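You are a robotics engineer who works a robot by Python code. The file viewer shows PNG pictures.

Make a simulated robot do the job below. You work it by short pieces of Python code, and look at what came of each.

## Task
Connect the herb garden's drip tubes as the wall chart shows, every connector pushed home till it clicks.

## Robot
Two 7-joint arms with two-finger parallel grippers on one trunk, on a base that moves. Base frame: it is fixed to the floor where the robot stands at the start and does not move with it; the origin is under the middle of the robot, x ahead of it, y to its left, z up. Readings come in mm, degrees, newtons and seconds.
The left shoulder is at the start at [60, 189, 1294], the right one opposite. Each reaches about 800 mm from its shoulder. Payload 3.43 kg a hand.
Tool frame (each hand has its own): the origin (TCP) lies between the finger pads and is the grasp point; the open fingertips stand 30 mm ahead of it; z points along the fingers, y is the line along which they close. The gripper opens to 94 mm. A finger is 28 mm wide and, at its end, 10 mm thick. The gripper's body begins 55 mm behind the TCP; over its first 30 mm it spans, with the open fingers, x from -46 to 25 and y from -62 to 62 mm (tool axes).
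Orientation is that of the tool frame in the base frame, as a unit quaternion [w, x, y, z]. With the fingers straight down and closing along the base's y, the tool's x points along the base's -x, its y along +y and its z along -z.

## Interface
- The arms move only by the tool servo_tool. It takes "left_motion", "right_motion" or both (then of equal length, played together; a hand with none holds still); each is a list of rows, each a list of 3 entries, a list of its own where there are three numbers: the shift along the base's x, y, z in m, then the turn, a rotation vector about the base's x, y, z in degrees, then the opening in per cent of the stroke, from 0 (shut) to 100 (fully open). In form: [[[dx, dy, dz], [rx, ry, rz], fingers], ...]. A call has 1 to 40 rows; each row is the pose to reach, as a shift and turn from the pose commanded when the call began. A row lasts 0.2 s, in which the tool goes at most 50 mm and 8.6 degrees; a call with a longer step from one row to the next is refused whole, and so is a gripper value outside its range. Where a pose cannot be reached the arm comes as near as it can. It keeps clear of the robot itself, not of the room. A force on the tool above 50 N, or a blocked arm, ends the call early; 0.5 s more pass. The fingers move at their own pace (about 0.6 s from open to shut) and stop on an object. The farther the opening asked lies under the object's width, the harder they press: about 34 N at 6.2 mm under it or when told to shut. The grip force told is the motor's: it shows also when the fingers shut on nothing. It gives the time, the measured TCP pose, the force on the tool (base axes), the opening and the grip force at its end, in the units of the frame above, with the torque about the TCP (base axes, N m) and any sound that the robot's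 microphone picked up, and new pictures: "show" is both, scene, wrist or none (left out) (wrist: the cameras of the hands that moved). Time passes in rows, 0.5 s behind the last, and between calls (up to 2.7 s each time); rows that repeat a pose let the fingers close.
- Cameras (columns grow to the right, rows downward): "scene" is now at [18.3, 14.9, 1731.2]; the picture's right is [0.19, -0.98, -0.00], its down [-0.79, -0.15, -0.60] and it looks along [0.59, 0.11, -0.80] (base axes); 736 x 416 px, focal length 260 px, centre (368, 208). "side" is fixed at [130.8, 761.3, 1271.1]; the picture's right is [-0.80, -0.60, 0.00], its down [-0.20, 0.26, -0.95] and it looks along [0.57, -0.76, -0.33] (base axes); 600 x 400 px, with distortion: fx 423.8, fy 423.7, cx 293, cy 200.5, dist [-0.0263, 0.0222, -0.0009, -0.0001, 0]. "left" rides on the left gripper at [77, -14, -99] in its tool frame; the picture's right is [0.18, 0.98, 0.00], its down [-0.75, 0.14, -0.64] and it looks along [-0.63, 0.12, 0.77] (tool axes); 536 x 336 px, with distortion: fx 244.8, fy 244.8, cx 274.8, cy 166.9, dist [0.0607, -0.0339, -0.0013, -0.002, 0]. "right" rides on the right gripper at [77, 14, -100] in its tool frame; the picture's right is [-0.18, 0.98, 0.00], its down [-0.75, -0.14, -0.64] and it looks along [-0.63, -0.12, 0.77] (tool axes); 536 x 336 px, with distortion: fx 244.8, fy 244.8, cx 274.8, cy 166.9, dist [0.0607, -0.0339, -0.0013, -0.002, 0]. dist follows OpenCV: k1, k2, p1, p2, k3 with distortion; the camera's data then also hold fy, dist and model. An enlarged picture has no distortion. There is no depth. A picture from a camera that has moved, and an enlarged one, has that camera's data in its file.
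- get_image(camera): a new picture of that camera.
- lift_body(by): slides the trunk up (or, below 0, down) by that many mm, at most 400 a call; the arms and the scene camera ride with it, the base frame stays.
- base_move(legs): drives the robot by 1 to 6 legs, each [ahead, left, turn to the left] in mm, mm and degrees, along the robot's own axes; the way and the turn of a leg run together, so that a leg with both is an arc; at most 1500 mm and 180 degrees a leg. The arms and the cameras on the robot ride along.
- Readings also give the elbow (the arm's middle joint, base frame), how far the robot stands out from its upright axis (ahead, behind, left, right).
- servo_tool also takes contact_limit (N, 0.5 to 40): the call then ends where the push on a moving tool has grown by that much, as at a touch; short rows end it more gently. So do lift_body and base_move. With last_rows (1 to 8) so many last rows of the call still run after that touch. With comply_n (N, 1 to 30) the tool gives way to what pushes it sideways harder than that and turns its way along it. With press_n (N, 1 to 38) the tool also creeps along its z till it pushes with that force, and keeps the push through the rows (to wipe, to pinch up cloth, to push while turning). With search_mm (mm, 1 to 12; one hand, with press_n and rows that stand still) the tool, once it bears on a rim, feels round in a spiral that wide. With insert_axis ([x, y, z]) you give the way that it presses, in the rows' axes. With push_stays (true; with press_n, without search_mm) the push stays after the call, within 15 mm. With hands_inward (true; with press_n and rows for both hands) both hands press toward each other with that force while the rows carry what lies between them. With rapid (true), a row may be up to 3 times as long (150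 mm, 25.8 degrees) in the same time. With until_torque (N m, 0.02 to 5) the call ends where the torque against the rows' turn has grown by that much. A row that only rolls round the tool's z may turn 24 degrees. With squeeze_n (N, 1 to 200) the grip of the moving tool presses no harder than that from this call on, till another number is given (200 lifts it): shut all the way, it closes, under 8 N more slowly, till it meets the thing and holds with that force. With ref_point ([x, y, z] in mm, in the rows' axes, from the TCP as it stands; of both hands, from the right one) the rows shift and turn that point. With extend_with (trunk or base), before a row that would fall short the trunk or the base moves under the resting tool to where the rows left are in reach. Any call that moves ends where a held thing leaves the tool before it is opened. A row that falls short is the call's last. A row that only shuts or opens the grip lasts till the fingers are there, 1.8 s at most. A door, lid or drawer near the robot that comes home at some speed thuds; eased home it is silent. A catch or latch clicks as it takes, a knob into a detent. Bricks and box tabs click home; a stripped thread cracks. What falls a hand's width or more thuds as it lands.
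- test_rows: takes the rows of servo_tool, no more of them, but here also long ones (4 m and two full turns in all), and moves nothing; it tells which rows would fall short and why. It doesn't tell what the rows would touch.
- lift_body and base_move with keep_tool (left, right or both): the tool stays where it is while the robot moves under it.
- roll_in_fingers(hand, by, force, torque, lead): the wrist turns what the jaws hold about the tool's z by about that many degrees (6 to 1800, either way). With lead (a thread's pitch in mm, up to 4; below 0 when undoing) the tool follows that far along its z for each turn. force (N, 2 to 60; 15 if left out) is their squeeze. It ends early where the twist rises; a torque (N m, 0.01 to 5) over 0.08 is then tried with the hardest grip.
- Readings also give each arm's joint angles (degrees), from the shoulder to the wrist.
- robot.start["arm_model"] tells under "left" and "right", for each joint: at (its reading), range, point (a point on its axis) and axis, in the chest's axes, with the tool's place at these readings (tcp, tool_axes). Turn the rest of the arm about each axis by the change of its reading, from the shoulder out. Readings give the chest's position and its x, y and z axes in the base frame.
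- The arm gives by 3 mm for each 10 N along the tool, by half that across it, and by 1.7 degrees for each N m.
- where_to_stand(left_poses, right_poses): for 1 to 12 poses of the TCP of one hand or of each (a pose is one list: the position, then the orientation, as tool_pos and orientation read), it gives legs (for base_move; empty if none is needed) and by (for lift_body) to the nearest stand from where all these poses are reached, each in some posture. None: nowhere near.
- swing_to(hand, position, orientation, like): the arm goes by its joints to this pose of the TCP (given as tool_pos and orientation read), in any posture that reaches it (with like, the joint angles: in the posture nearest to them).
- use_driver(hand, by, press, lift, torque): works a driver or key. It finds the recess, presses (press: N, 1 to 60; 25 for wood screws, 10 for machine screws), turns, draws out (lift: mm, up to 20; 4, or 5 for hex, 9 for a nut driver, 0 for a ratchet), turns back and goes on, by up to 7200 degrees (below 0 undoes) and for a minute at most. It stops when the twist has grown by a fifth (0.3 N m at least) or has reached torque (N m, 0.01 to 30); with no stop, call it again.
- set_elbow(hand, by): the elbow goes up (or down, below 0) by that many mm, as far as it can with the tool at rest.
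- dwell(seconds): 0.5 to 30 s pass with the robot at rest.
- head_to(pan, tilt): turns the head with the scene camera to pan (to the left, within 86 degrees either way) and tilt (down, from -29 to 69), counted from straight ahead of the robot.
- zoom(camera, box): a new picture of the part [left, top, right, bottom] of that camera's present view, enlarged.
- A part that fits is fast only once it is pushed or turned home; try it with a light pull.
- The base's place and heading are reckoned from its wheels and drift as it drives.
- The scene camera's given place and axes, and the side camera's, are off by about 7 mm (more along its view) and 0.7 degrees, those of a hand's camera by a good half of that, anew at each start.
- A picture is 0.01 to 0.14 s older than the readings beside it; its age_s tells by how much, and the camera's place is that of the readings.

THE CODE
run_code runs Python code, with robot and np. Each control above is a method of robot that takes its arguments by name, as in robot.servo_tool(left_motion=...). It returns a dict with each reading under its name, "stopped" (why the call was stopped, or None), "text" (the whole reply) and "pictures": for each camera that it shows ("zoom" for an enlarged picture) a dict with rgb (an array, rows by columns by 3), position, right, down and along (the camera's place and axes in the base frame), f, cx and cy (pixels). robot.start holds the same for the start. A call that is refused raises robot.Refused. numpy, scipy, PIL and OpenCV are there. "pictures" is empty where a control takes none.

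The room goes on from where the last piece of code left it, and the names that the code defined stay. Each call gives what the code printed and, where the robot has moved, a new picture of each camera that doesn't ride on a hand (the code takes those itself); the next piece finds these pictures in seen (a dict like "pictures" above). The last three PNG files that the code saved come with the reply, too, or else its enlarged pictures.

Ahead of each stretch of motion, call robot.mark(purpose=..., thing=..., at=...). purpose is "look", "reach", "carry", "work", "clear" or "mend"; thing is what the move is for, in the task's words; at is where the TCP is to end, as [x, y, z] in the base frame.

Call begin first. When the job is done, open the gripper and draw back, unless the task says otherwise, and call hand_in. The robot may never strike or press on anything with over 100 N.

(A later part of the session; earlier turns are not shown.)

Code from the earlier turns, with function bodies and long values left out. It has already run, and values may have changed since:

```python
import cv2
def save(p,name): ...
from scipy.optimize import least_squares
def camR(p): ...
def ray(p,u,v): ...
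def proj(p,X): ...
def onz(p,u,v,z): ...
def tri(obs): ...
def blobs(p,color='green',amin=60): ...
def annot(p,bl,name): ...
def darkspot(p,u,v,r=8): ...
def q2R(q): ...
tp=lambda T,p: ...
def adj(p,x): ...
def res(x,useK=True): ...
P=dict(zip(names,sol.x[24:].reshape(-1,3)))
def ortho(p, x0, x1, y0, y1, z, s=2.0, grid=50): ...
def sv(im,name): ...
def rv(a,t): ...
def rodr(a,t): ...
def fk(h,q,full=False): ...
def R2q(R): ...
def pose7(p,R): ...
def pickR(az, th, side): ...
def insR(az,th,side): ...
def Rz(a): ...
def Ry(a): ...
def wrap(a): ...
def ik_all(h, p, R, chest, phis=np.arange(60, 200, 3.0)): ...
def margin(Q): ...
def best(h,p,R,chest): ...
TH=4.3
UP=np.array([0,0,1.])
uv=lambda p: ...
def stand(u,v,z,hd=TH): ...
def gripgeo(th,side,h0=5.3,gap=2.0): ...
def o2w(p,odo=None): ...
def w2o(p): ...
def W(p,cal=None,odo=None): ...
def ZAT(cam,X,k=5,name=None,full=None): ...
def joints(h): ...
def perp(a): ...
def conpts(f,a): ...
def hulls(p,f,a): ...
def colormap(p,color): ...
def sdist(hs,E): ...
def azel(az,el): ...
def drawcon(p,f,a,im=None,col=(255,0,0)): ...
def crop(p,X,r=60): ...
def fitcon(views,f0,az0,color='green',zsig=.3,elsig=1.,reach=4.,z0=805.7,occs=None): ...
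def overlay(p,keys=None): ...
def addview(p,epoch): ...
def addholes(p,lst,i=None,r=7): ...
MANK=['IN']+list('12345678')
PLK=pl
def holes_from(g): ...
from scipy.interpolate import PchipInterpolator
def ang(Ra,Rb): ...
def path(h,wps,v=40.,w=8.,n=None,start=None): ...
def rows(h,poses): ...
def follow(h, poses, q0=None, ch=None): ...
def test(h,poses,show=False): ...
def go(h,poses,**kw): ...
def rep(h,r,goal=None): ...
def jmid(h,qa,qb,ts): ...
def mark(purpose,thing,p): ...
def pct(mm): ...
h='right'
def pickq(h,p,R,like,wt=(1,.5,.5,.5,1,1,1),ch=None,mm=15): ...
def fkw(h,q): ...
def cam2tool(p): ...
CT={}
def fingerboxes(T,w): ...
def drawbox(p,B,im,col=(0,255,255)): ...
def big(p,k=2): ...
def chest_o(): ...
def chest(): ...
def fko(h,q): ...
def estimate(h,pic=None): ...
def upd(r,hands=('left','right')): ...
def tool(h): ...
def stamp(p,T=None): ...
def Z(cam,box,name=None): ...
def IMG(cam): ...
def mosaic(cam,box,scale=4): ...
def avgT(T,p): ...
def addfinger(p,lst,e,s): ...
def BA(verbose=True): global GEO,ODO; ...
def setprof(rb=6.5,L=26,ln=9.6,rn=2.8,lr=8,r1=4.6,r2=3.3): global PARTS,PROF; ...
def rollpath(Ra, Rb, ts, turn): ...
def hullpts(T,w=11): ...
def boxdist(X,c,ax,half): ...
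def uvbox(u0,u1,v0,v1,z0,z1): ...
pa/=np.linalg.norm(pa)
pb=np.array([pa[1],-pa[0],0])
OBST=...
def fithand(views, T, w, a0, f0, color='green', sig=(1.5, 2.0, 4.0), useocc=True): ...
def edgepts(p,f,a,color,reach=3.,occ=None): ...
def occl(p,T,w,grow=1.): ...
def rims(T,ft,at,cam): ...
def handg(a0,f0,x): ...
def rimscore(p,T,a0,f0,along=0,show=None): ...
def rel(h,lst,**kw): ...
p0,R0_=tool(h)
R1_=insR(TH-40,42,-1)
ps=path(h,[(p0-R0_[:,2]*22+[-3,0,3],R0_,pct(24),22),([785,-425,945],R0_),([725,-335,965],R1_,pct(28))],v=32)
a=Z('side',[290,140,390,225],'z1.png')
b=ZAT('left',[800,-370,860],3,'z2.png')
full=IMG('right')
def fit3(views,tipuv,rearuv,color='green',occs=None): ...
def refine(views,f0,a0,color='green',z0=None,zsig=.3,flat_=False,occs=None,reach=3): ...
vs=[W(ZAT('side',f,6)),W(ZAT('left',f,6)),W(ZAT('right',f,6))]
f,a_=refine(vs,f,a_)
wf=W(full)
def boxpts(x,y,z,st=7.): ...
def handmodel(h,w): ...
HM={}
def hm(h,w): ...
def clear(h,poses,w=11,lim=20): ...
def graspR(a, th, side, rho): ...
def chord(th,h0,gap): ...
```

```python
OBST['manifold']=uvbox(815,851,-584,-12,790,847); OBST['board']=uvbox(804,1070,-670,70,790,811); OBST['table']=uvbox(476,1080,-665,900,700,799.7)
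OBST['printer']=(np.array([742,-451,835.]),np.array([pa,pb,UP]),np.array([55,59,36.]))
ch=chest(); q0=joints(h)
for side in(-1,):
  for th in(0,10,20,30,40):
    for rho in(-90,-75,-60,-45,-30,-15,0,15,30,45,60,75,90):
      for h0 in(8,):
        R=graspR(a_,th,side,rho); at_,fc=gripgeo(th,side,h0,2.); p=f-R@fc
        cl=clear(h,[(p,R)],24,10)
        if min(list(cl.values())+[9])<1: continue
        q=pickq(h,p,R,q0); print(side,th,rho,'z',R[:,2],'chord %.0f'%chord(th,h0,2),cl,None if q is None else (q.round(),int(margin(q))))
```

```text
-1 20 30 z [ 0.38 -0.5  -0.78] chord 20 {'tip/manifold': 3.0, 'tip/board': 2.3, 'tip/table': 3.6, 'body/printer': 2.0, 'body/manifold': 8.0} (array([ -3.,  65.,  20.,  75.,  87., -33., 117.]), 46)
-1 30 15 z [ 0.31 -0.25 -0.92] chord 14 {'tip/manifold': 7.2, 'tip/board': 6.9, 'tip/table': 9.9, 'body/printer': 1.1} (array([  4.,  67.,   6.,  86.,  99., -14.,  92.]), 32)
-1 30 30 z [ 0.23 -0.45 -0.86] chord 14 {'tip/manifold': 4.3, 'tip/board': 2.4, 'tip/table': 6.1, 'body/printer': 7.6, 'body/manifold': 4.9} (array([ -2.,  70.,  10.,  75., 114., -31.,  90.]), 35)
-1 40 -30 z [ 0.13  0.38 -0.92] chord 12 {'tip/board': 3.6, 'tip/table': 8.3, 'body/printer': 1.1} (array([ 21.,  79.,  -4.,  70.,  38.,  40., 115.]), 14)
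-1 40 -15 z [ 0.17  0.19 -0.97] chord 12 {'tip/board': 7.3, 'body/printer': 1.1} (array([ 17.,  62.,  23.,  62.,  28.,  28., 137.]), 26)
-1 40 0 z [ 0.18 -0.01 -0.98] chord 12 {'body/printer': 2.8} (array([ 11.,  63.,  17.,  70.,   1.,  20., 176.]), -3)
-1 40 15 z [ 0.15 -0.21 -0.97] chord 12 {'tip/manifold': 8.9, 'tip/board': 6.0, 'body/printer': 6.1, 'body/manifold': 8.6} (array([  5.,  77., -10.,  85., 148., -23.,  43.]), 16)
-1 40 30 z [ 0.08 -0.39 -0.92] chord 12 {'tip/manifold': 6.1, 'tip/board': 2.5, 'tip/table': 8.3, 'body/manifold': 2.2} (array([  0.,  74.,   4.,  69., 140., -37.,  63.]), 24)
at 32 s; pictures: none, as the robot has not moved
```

```python
def trace(pa_,pts,pb_,curve):
    # 3-D points of a tube: points in one view, polyline in another
    cv=np.array(curve,float); t=np.linspace(0,len(cv)-1,400); C=np.stack([PchipInterpolator(np.arange(len(cv)),cv[:,i])(t) for i in(0,1)],1); out=[]
    for u in pts:
        rs=[tri([(pa_,*u),(pb_,*c)]) for c in C[::2]]; out.append(min(rs,key=lambda r:r[1][0])[0])
    return np.array(out)
tube=trace(W(b),[(155,205),(146,232),(134,268),(122,310)],W(a),[(292,258),(266,215),(240,182),(215,150),(190,128),(165,103),(153,75)]); print(tube)
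TUBE=np.vstack([np.linspace(f-40*a_,tube[0],5)]+[np.linspace(tube[i],tube[i+1],6) for i in range(len(tube)-1)]+[np.linspace(tube[-1],tube[-1]+(tube[-1]-tube[-2])*1.5,6)])
def tubedist(h,poses,w,TUBE):
    return min(np.linalg.norm((p+hm(h,w)[1]@R.T)[:,None]-TUBE[None],axis=2).min() for p,R,*_ in poses)
res_=[]
for side in(-1,1):
  for th in(15,20,25,30,35,40):
    for rho in range(-30,46,5):
      for h0 in(6,8):
        R=graspR(a_,th,side,rho); at_,fc=gripgeo(th,side,h0,2.); p=f-R@fc
        cl=clear(h,[(p,R)],21,12); m=min(list(cl.values())+[12])
        if m>2.5: res_.append((m,side,th,rho,h0,round(chord(th,h0,2)),round(tubedist(h,[(p,R)],21,TUBE)),cl))
res_.sort(key=lambda r:-r[0])
for r in res_[:22]: print(r)
```

```text
[[ 837.39 -384.92  849.64]
 [ 849.92 -384.97  863.78]
 [ 869.93 -388.22  878.94]
 [ 891.45 -388.89  898.57]]
(6.7, -1, 40, 20, 6, 10, 12, {'tip/manifold': 9.8, 'tip/board': 6.7, 'body/printer': 7.9, 'body/manifold': 8.4})
(6.7, 1, 40, 20, 6, 10, 12, {'tip/manifold': 9.8, 'tip/board': 6.7, 'body/printer': 7.9, 'body/manifold': 8.4})
(6.4, -1, 40, 15, 8, 12, 11, {'tip/manifold': 9.4, 'tip/board': 6.4, 'body/printer': 7.0, 'body/manifold': 9.1})
(6.4, 1, 40, 15, 8, 12, 11, {'tip/manifold': 9.4, 'tip/board': 6.4, 'body/printer': 7.0, 'body/manifold': 9.1})
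(6.2, -1, 40, 15, 6, 10, 12, {'tip/manifold': 10.8, 'tip/board': 7.9, 'body/printer': 6.2, 'body/manifold': 10.5})
(6.2, 1, 40, 15, 6, 10, 12, {'tip/manifold': 10.8, 'tip/board': 7.9, 'body/printer': 6.2, 'body/manifold': 10.5})
(5.9, -1, 35, 25, 6, 10, 14, {'tip/manifold': 7.9, 'tip/board': 5.9, 'tip/table': 10.1, 'body/printer': 7.8, 'body/manifold': 7.6})
(5.9, 1, 35, 25, 6, 10, 14, {'tip/manifold': 7.9, 'tip/board': 5.9, 'tip/table': 10.1, 'body/printer': 7.8, 'body/manifold': 7.6})
(5.6, -1, 35, 20, 8, 12, 12, {'tip/manifold': 7.5, 'tip/board': 5.6, 'tip/table': 10.1, 'body/printer': 6.3, 'body/manifold': 8.5})
(5.6, 1, 35, 20, 8, 12, 12, {'tip/manifold': 7.5, 'tip/board': 5.6, 'tip/table': 10.1, 'body/printer': 6.3, 'body/manifold': 8.5})
(5.5, -1, 40, 10, 8, 12, 11, {'tip/manifold': 10.5, 'tip/board': 7.7, 'body/printer': 5.5, 'body/manifold': 11.2})
(5.5, 1, 40, 10, 8, 12, 11, {'tip/manifold': 10.5, 'tip/board': 7.7, 'body/printer': 5.5, 'body/manifold': 11.2})
(5.4, -1, 30, 25, 6, 10, 15, {'tip/manifold': 7.1, 'tip/board': 6.2, 'tip/table': 8.9, 'body/printer': 5.4, 'body/manifold': 9.1})
(5.4, -1, 35, 20, 6, 10, 13, {'tip/manifold': 8.9, 'tip/board': 7.1, 'tip/table': 11.3, 'body/printer': 5.4, 'body/manifold': 9.8})
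(5.4, -1, 40, 25, 6, 10, 12, {'tip/manifold': 8.9, 'tip/board': 5.4, 'tip/table': 11.2, 'body/printer': 9.1, 'body/manifold': 6.2})
(5.4, 1, 30, 25, 6, 10, 15, {'tip/manifold': 7.1, 'tip/board': 6.2, 'tip/table': 8.9, 'body/printer': 5.4, 'body/manifold': 9.1})
(5.4, 1, 35, 20, 6, 10, 13, {'tip/manifold': 8.9, 'tip/board': 7.1, 'tip/table': 11.3, 'body/printer': 5.4, 'body/manifold': 9.8})
(5.4, 1, 40, 25, 6, 10, 12, {'tip/manifold': 8.9, 'tip/board': 5.4, 'tip/table': 11.2, 'body/printer': 9.1, 'body/manifold': 6.2})
(5.1, -1, 40, 20, 8, 12, 11, {'tip/manifold': 8.5, 'tip/board': 5.1, 'tip/table': 11.3, 'body/printer': 8.8, 'body/manifold': 7.0})
(5.1, 1, 40, 20, 8, 12, 11, {'tip/manifold': 8.5, 'tip/board': 5.1, 'tip/table': 11.3, 'body/printer': 8.8, 'body/manifold': 7.0})
(4.8, -1, 30, 30, 6, 10, 15, {'tip/manifold': 6.2, 'tip/board': 4.8, 'tip/table': 7.7, 'body/printer': 8.1, 'body/manifold': 6.9})
(4.8, -1, 35, 30, 6, 10, 14, {'tip/manifold': 7.1, 'tip/board': 4.8, 'tip/table': 8.8, 'body/printer': 9.5, 'body/manifold': 5.5})
at 32 s; pictures: none, as the robot has not moved
```

```python
th,side,rho,h0=35,-1,22,7.5
Rg=graspR(a_,th,side,rho); a_t,face_t=gripgeo(th,side,h0,2.); pg=f-Rg@face_t
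print(clear(h,[(pg,Rg)],21,12))
ps=path(h,[(pg-Rg[:,2]*75+[-8,0,0],Rg,pct(24)),(pg-Rg[:,2]*25,Rg,pct(21),20)],v=32)
test(h,ps); print(clear(h,ps,21),tubedist(h,ps,21,TUBE))
mark('reach','free connector of the tube in port 8',pg)
go(h,ps)
vs=[W(ZAT('right',f-10*a_,4)),W(ZAT('side',f,6))]
T=tool(h)
f2,a2=refine(vs,f,a_,occs=[occl(vs[0],T,21),None]); print(f2-f)
```

```text
{'tip/manifold': 7.5, 'tip/board': 5.5, 'tip/table': 10.0, 'body/printer': 7.0, 'body/manifold': 8.0}
9 rows; margins [18, 30, 46, 55, 42, 33, 33, 34, 34] end [  1.  61.  16.  75. 130. -26.  68.]
every row is in reach
{'tip/printer': 11.6, 'tip/manifold': 11.8, 'body/printer': 6.9} 29.88270584735512
t 34.6 pos [ 808.75 -372.77  868.59] err [ 1.67 -1.03 -0.98] 0.1deg F [-0.1, 0.3, 0.6] M [-0.02, 0.03, 0.0] w 21.5 grip 0.0 q [  1.  62.  12.  78. 129. -25.  69.] chest z 1199.0 stopped None ["right joints allow a turn about the tool's z of: [110.0, -240.0]"]
face [ 809.57 -388.59  807.81] axis [-0.64  0.06 -0.77] az 174.6 el -50.0 shifts [[0.0, -0.0], [-0.4, 0.0]] n [100, 120] err 0.14
[-0.2   0.45 -0.14]
at 35 s; pictures: scene, side, fit.png
```

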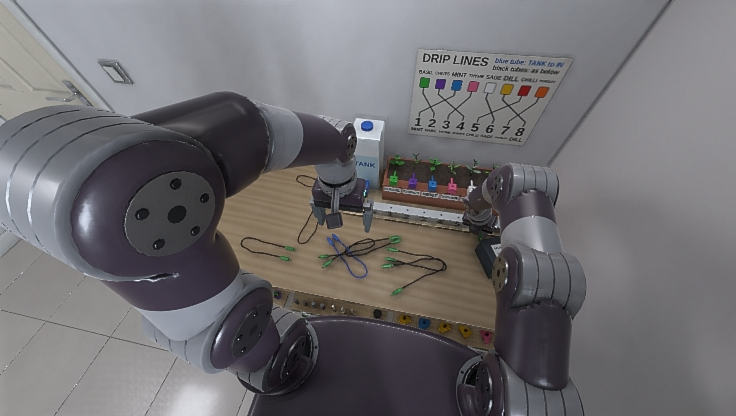

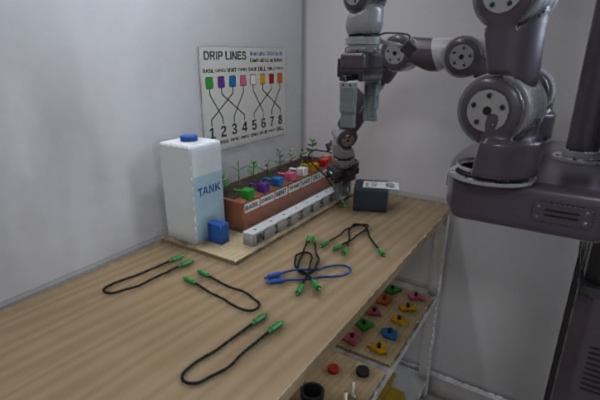

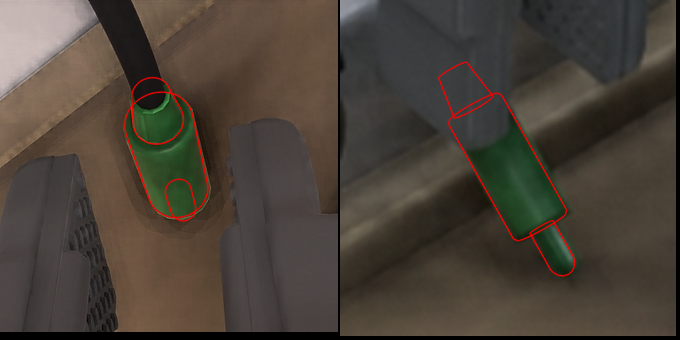

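```python
f=(f+f2)/2; pg=f-Rg@face_t; p0=tool(h)[0]
ps=[(p0+(pg-p0)*t,Rg,pct(21)) for t in(.3,.7,.93,1)]+[(pg,Rg,pct(12)),(pg,Rg,0),(pg,Rg,0)]
go(h,ps)
T=tool(h); v1=ZAT('right',tp(T,face_t-12*a_t),6); at,ft,im=rimscore(W(v1),T,a_t,face_t,0); sv(im,'z1.png')
Ri=insR(TH-45,th,side); ph=P['DILL']+[0,0,22]-Ri@face_t
Rs,ro=rollpath(T[1],Ri,[.25,.65,1],60); print(ro,ph)
ps=path(h,[(T[0]+[-2,3,30],T[1],0,25),([822,-372,940],Rs[0]),([865,-374,1005],Rs[1]),(ph+[-8,0,25],Ri,0,25),(ph,Ri,0,15)],v=32)
test(h,ps); print(clear(h,ps,10))
```

```text
t 36.6 pos [ 811.67 -379.61  847.16] err [-0.25 -0.07  0.82] 0.4deg F [0.3, 0.5, 0.1] M [0.01, -0.01, 0.01] w 10.3 grip 33.7 q [  2.  66.  13.  75. 127. -24.  70.] chest z 1199.1 stopped None ["right joints allow a turn about the tool's z of: [110.0, -240.0]"]
rim fit [[144.7, 0.1, -1.2], [141.8, -0.3, -1.8], [139.5, -0.1, -1.8]]
24.743665692117073 [ 920.67 -381.94  979.46]
11 rows; margins [34, 32, 37, 43, 47, 49, 46, 43, 41, 38, 36] end [ -3.  46.  49.  38.  93. -37. 119.]
every row is in reach
{'tip/printer': 17.1, 'tip/manifold': 11.3, 'tip/board': 18.3, 'body/printer': 10.1, 'body/manifold': 15.5}
at 37 s; pictures: scene, side, z1.png
```

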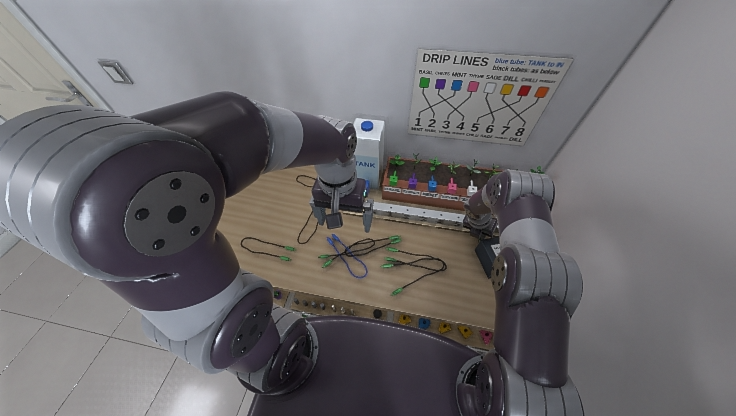

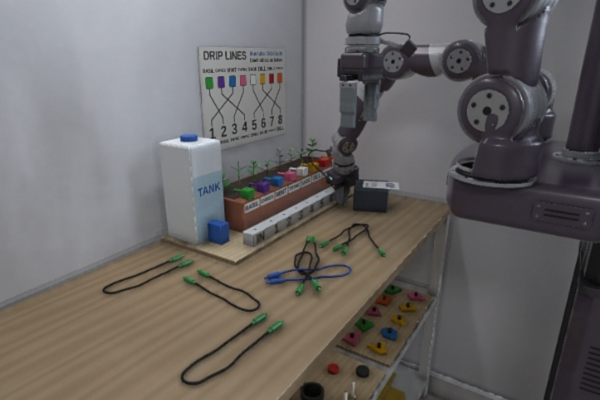

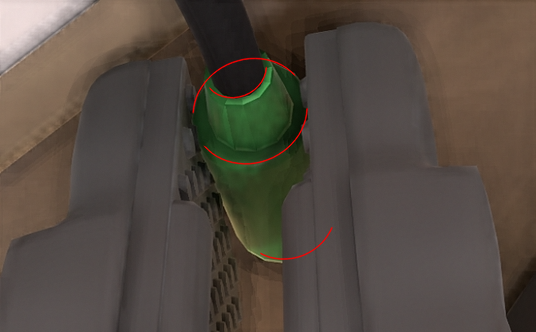

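```python
def hovercheck(h,key,a0,f0,along=0,color='green'):
    T=tool(h); v1=W(ZAT(h,tp(T,f0-12*a0),6)); at,ft,im=rimscore(v1,T,a0,f0,along)
    tip=tp(T,ft+10.2*at); print('tip-hole',tip-P[key],'axis',T[1]@at)
    out=[cv2.resize(im,(646,400))]
    for cam in('side','scene'):
        v=W(ZAT(cam,P[key]+[0,0,15],6)); px=v['f']/((tip-v['position'])@v['along']); b2=big(crop(v,P[key]+[0,0,12],int(round(27*px))),5)
        im2=drawcon(b2,tp(T,ft),T[1]@at); cv2.drawMarker(im2,tuple(np.round(proj(b2,P[key])).astype(int)),(255,255,0),0,9); out.append(cv2.resize(im2,(400,400)))
    sv(np.hstack(out),'z1.png'); sv(overlay(big(IMG(h)),MANK+PLK+['TANK']),'z2.png')
    return at,ft
mark('carry','connector to DILL',ph-[0,0,22])
go(h,ps)
at,ft=hovercheck(h,'DILL',a_t,face_t)
```

```text
t 39.2 pos [ 921.65 -380.46  978.26] err [ 0.98  1.48 -1.2 ] 0.2deg F [0.2, -0.8, -0.9] M [0.02, 0.01, 0.02] w 10.3 grip 34.0 q [ -3.  54.  27.  60.  84. -38. 130.] chest z 1199.1 stopped None ["right joints allow a turn about the tool's z of: [70.0, -300.0]"]
rim fit [[177.2, -0.1, -2.4], [171.7, -0.1, -1.8], [169.9, -0.1, -3.0]]
tip-hole [-0.11  2.2  10.67] axis [-0.03  0.02 -1.  ]
at 39 s; pictures: scene, side, z1.png, z2.png
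```

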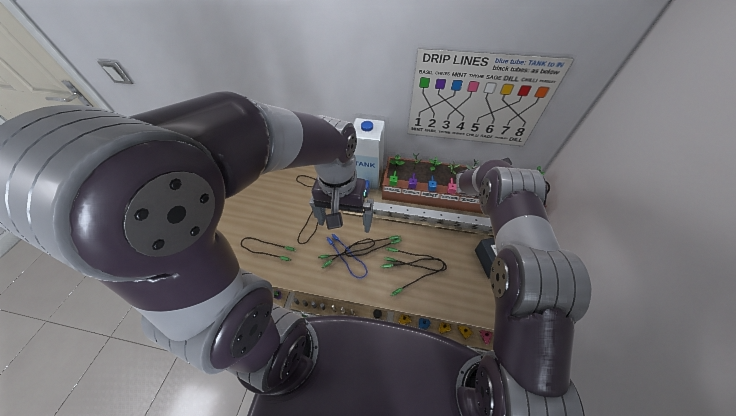

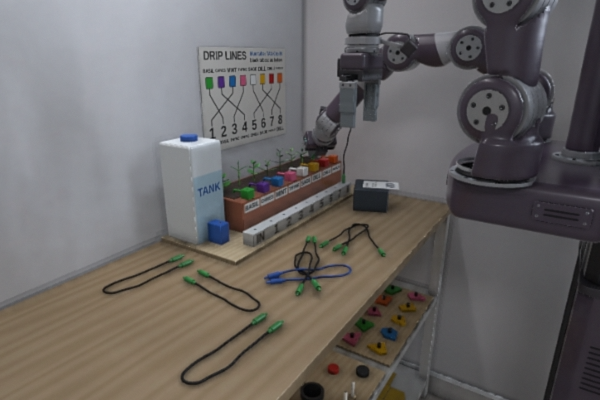

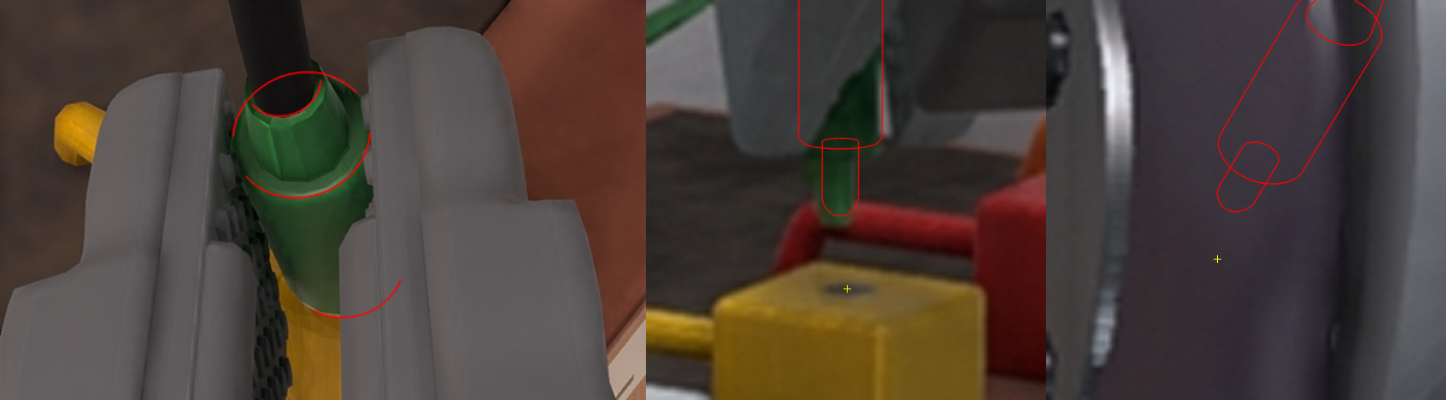

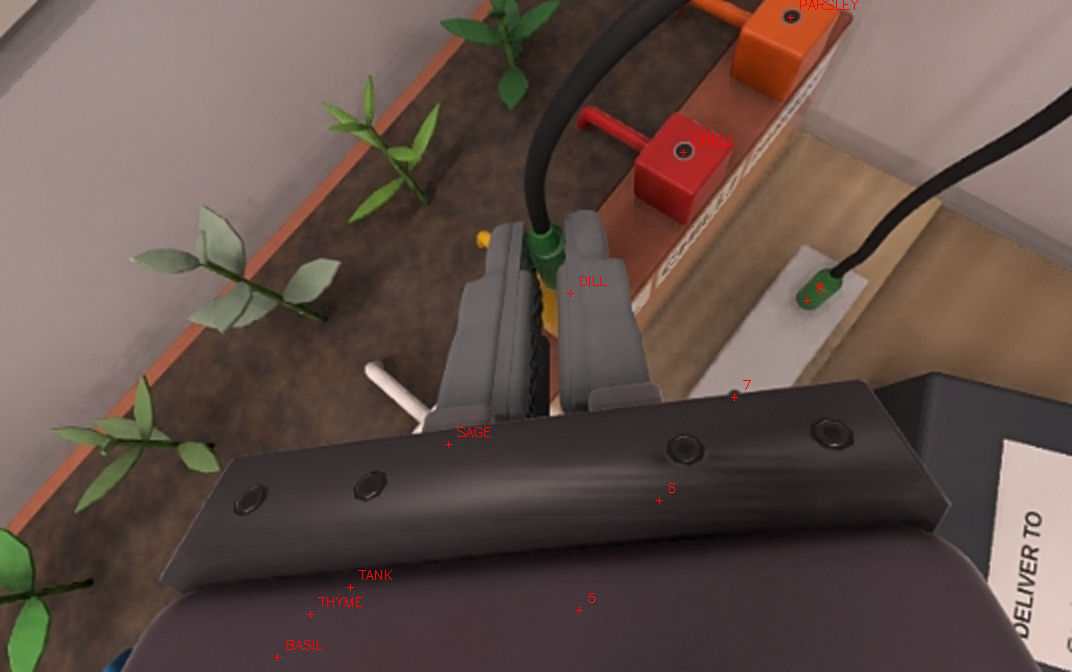

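```python
def insert(h,key,at,ft,corr=(0,0,0),push=13.6,pull=7.6):
    T=tool(h); a=T[1]@at; tip=tp(T,ft+10.2*at)+np.array(corr,float)
    ax=np.cross(a,-UP); s=np.linalg.norm(ax); dR=rodr(ax/s,np.arcsin(s)) if s>.012 else np.eye(3); R=dR@T[1]
    pz=P[key]-dR@(tip-T[0]); hgt=tip[2]-P[key][2]
    mark('work','push connector into '+key,pz-[0,0,9.5])
    zs=[z for z in(hgt-2,hgt*.5) if z>4.5]+[3,1.2,-.5,-2.2,-4]
    r=go(h,[(pz+[0,0,dz],R,0) for dz in zs],contact_limit=5); d=pz[2]-tool(h)[0][2]; print('depth %.1f'%d)
    if r['stopped'] and d<2.5: return False
    d0=4 if not r['stopped'] else d
    r=rel(h,[([0,0,d0-z],0) for z in(6,8,10,11.8,push,push,10.5,pull,pull)],contact_limit=25); print('depth %.1f'%(pz[2]-tool(h)[0][2]))
    v=W(ZAT('side',P[key]+[0,0,15],6)); sv(big(crop(v,P[key]+[0,0,12],50),5)['rgb'],'z1.png')
    return 'snap' in r['text']
T=tool(h); at,ft,_=rimscore(W(ZAT(h,tp(T,face_t-12*a_t),6)),T,a_t,face_t,1.4); print(tp(T,ft+10.2*at)-P['DILL'])
print(insert(h,'DILL',at,ft,(.3,.2,0)))
```

```text
rim fit [[180.6, 0.5, -3.0], [175.4, 0.5, -2.4], [174.3, 0.7, -1.8]]
[0.1  2.01 9.28]
t 41.0 pos [ 919.05 -381.05  967.81] err [-0.53  0.33  4.11] 0.6deg F [0.1, 0.6, -0.2] M [0.05, 0.0, 0.04] w 10.3 grip 33.6 q [ -3.  55.  30.  58.  79. -40. 135.] chest z 1199.0 stopped stopped in row 7 (right hand): the force on the tool changed by as much as was asked; the commanded pose now lies on the row's line, as far along as the tool got ["right joints allow a turn about the tool's z of: [60.0, -310.0]", "stopped in row 7 (right hand): the force on the tool changed by as much as was asked; the commanded pose now lies on the row's line, as far along as the tool got"]
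depth -0.1
False
at 41 s; pictures: scene, side, 263_zoom.png
```

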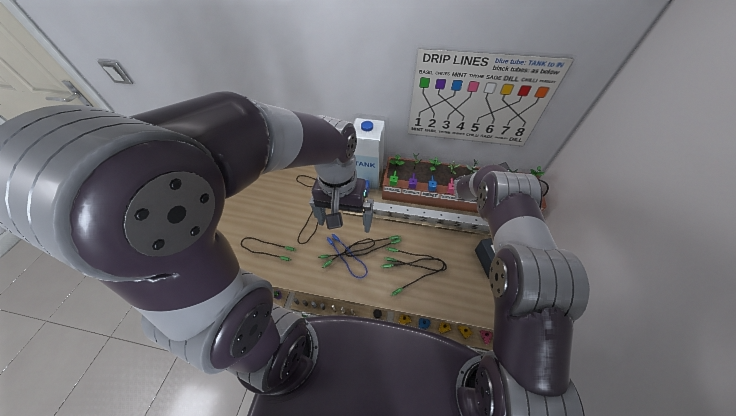

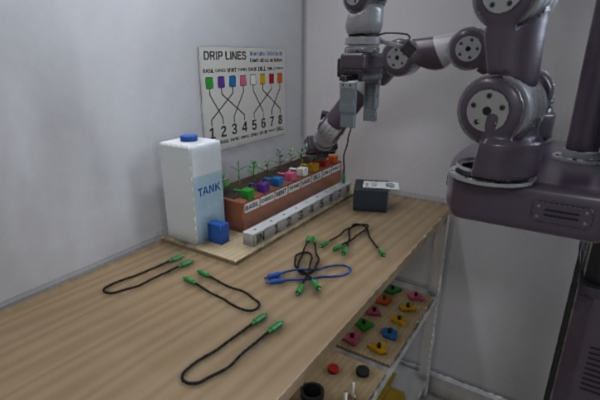

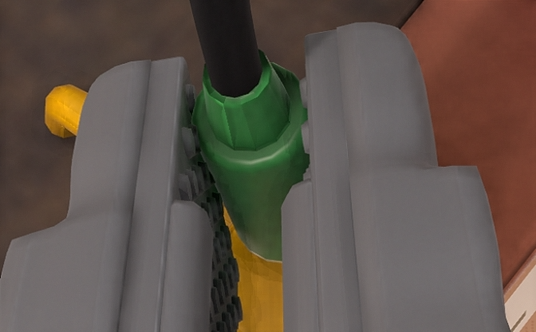

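```python
at,ft=hovercheck(h,'DILL',a_t,face_t,1.4)
v=W(ZAT('side',P['DILL']+[0,0,5],6)); b2=big(crop(v,P['DILL']+[0,0,4],28),12); im=b2['rgb'].copy(); cv2.drawMarker(im,tuple(np.round(proj(b2,P['DILL'])).astype(int)),(255,255,0),0,9)
v=W(ZAT('left',P['DILL']+[0,0,5],6)); b3=big(crop(v,P['DILL']+[0,0,4],56),6); im3=drawcon(b3,tp(tool(h),ft),tool(h)[1]@at); cv2.drawMarker(im3,tuple(np.round(proj(b3,P['DILL'])).astype(int)),(255,255,0),0,9)
sv(np.hstack([im,cv2.resize(im3,(672,672))]),'z3.png')
```

```text
rim fit [[174.6, 0.5, -3.6], [167.8, 0.5, -3.0], [163.1, 0.3, -4.2]]
tip-hole [-1.33  0.61 -0.13] axis [-0.02  0.01 -1.  ]
at 41 s; pictures: z1.png, z2.png, z3.png
```

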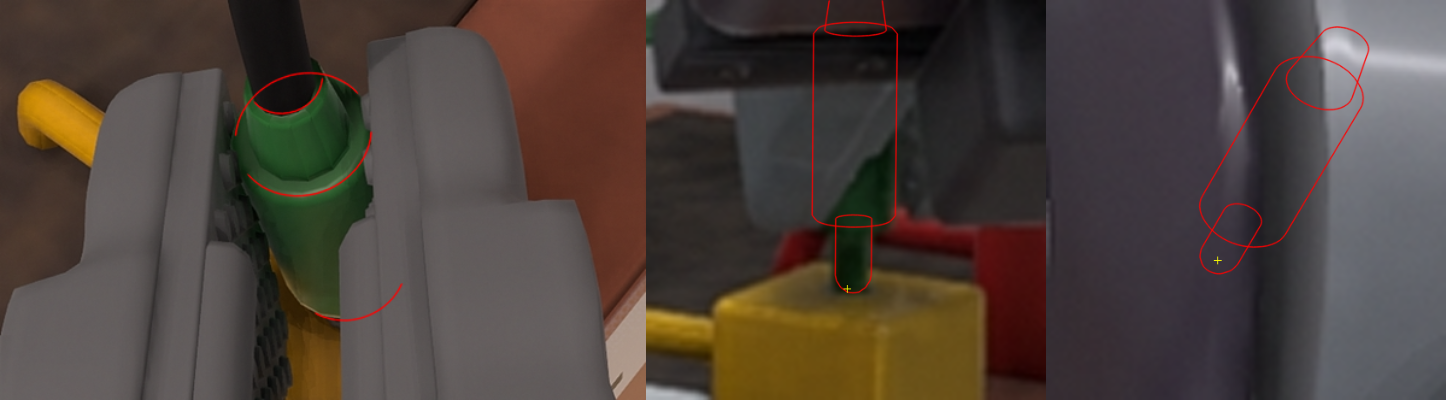

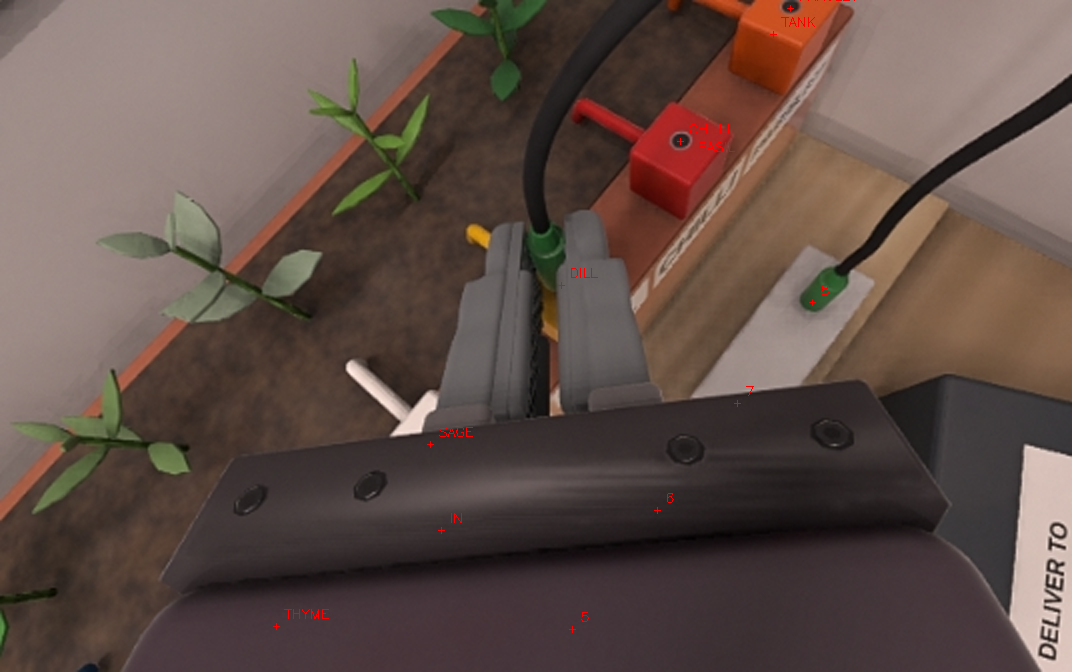

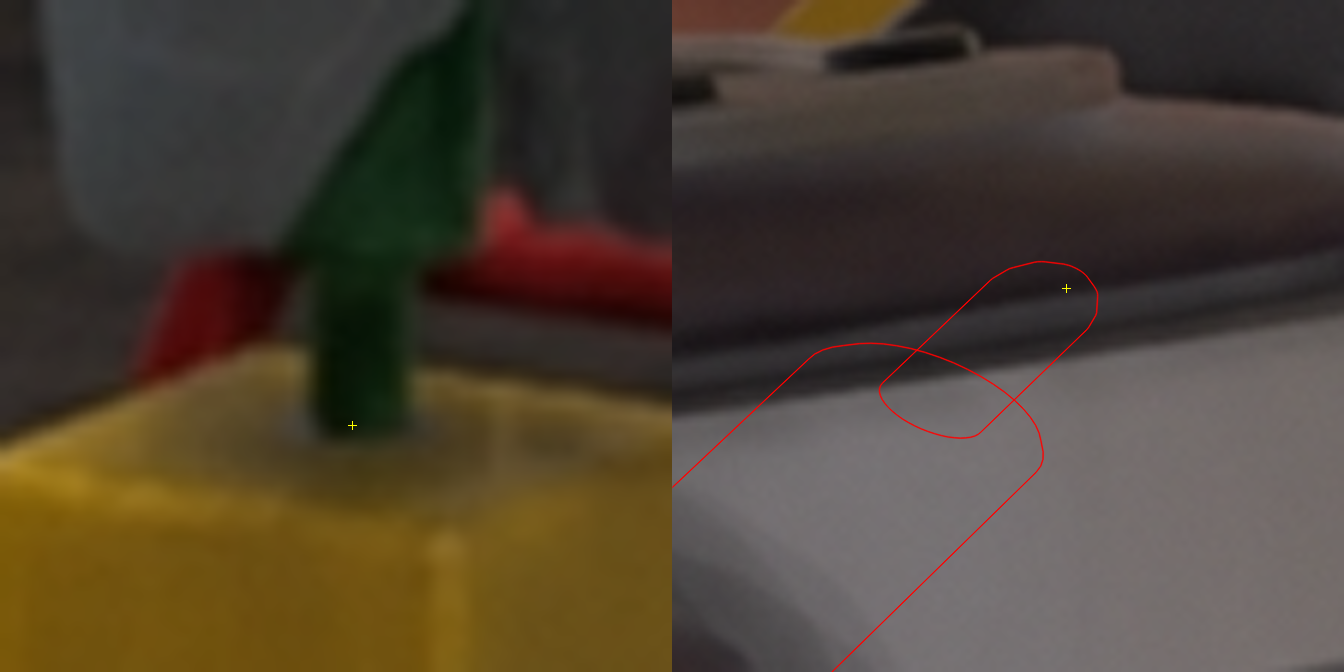

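```python
mark('work','push connector into DILL',tool(h)[0]-[0,0,9])
z0=tool(h)[0][2]
r=rel(h,[([1.0,-.7,.3],0),([1.1,-.8,-1],0),([1.1,-.8,-2.2],0),([1.1,-.8,-3.4],0),([1.1,-.8,-3.4],0)],contact_limit=5); print(z0-tool(h)[0][2])
v=W(ZAT('side',P['DILL']+[0,0,5],6)); sv(big(crop(v,P['DILL']+[0,0,4],28),12)['rgb'],'z1.png')
```

```text
t 42.2 pos [ 919.75 -380.73  966.17]  F [-1.7, 2.4, 2.7] M [0.05, -0.04, 0.0] w 10.3 grip 33.9 q [ -3.  55.  30.  58.  79. -40. 135.] chest z 1200.1 stopped None ["right joints allow a turn about the tool's z of: [60.0, -310.0]"]
1.6443646685095246
at 42 s; pictures: scene, side, z1.png
```

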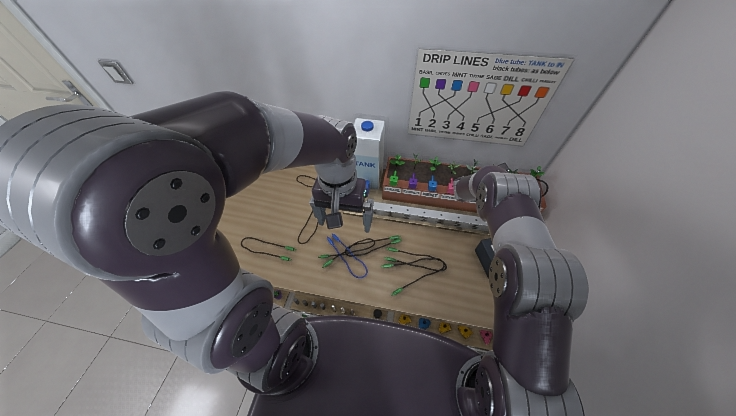

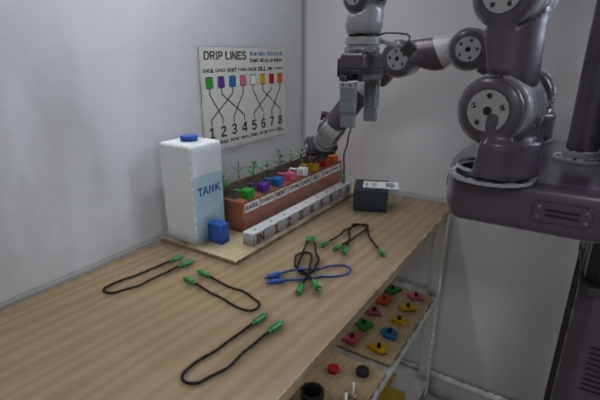

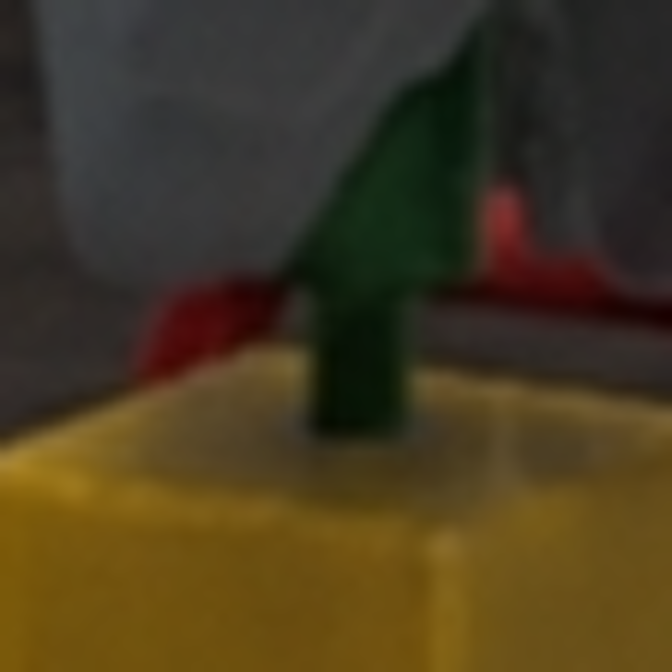

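```python
z0=tool(h)[0][2]
L=[-.4,.55]
r=rel(h,[([*L,-z],0) for z in(1.5,3.5,5.5,7.5,9,10,10,7,4,4)],contact_limit=25); print(z0-tool(h)[0][2])
v=W(ZAT('side',P['DILL']+[0,0,5],6)); sv(big(crop(v,P['DILL']+[0,0,4],28),12)['rgb'],'z1.png')
```

```text
t 44.5 pos [ 919.12 -381.13  959.73]  F [2.3, 2.3, -0.7] M [0.11, -0.06, 0.06] w 10.3 grip 33.9 q [ -3.  56.  30.  57.  78. -40. 136.] chest z 1198.9 stopped None ["right joints allow a turn about the tool's z of: [60.0, -310.0]", 'heard: snap']
6.440193568823474
at 44 s; pictures: scene, side, z1.png
```

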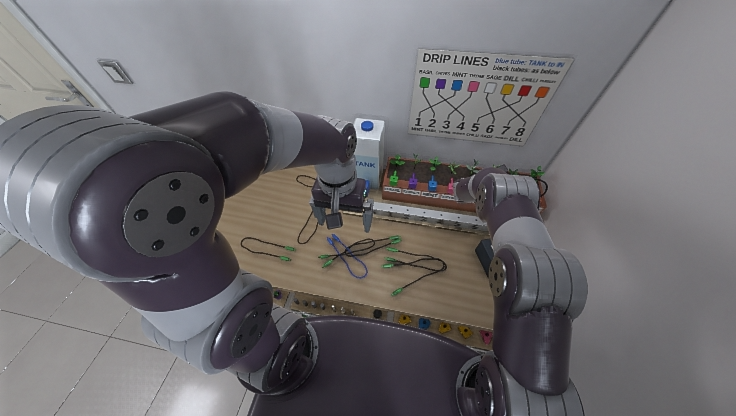

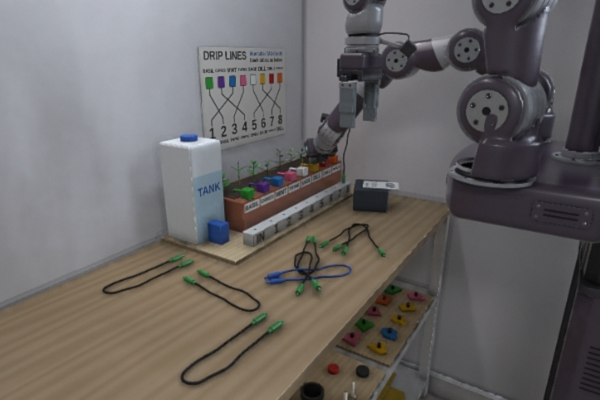

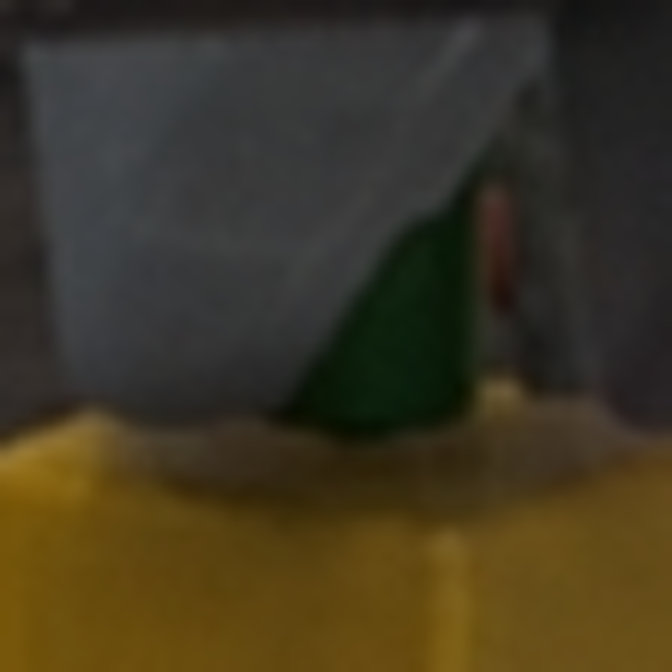

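```python
r=rel(h,[([0,0,1.3],0),([0,0,1.3],0),([0,0,1.3],0)]); print(r.get('right_mean force'))
MS3=mosaic('scene',[300,200,480,320],5); ML3=mosaic('left',[20,10,360,200],3.5)
sv(ortho(W(MS3),460,900,-450,200,803,2),'z1.png'); sv(ortho(W(ML3),460,900,-450,200,803,2),'z2.png'); _=Z('side',[260,205,400,300],'z3.png')
```

```text
t 45.1 pos [ 919.11 -381.03  959.73]  F [3.6, 2.4, -2.7] M [0.14, -0.03, 0.12] w 10.3 grip 34.2 q [ -3.  56.  30.  57.  78. -40. 136.] chest z 1199.0 stopped None ["right joints allow a turn about the tool's z of: [60.0, -310.0]"]
[3.6, 2.31, -2.96]
at 45 s; pictures: scene, side, z1.png, z2.png, z3.png
```

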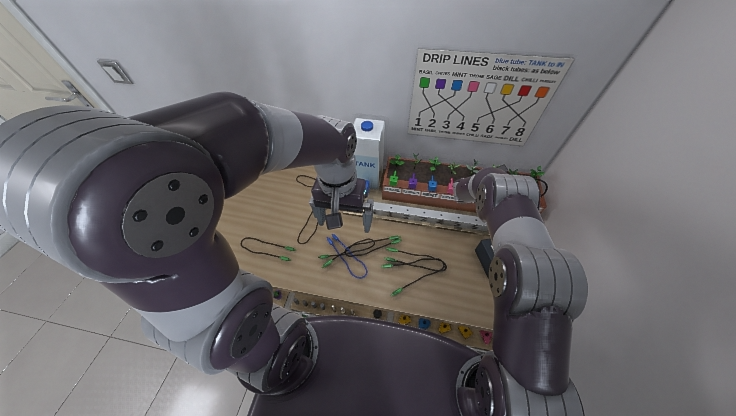

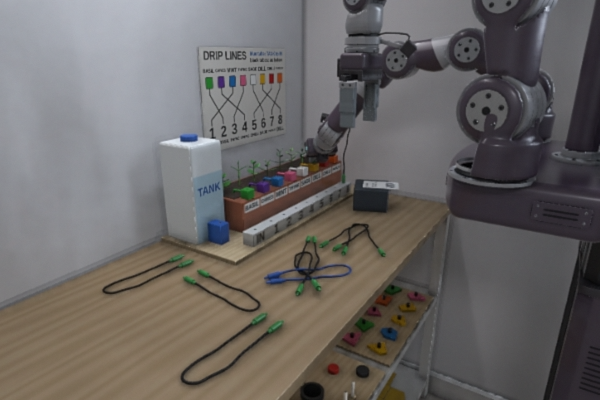

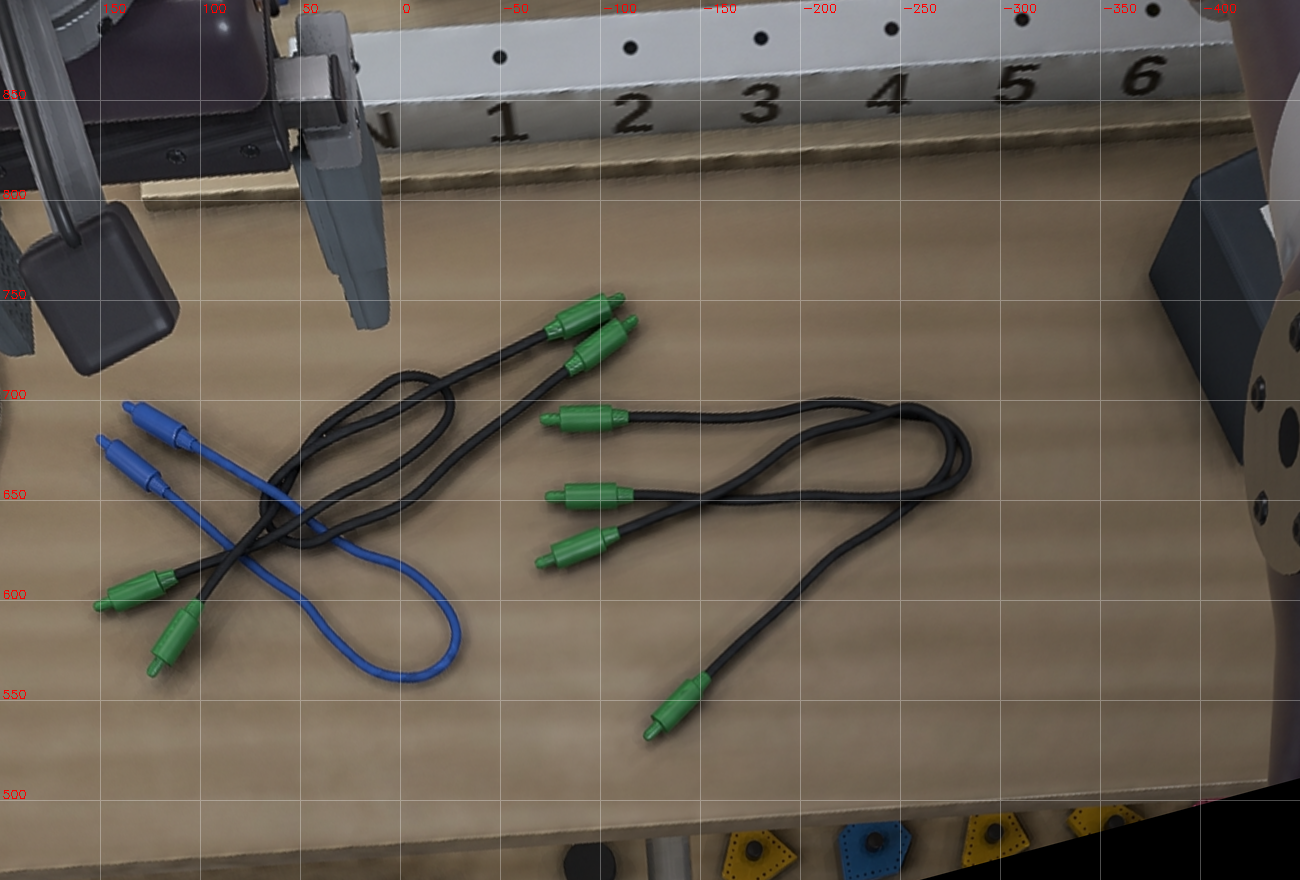

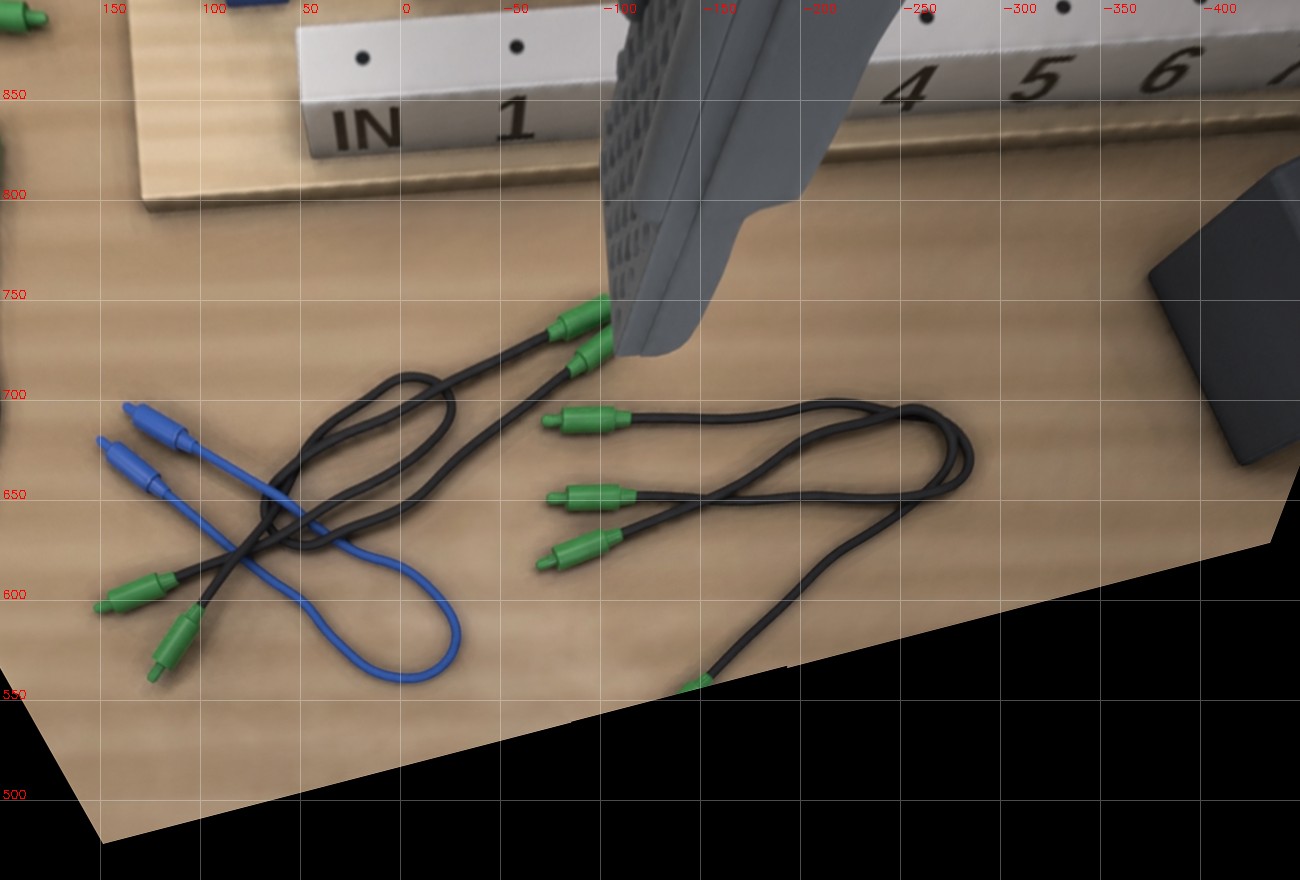

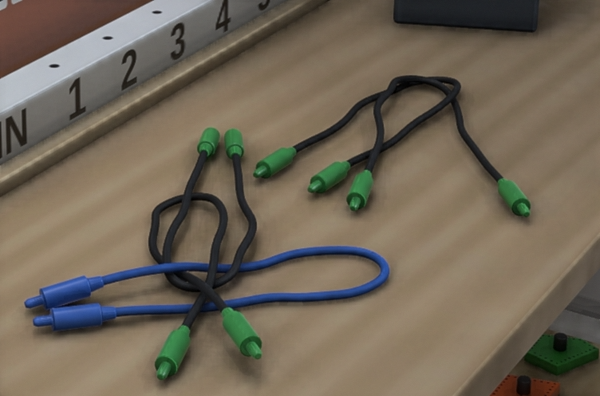

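```python
ZT=805.4
def locate(xy,az,cams_=('scene','left','side'),color='green',flat_=True,z=None,k=6):
    mid=np.array([xy[0],xy[1],z or ZT]); a=azel(az,0); vs=[W(ZAT(c,mid,k)) for c in cams_]
    return refine(vs,mid+13*a,a,color,z0=ZT if flat_ else None,flat_=flat_)
fJ2,aJ2=locate((626,-89),112)
fJ1,aJ1=locate((652,-96),90)
```

```text
face [620.63 -77.31 804.6 ] axis [-0.35  0.94 -0.06] az 110.4 el -3.6 shifts [[-0.0, 0.1], [0.0, 0.2], [0.2, 0.4]] n [120, 120, 120] err 0.07
face [650.71 -82.53 805.35] axis [-0.02  1.   -0.  ] az 91.2 el -0.1 shifts [[-0.3, -0.1], [0.2, 0.4], [0.4, -0.2]] n [120, 120, 120] err 0.06
at 45 s; pictures: fit.png
```

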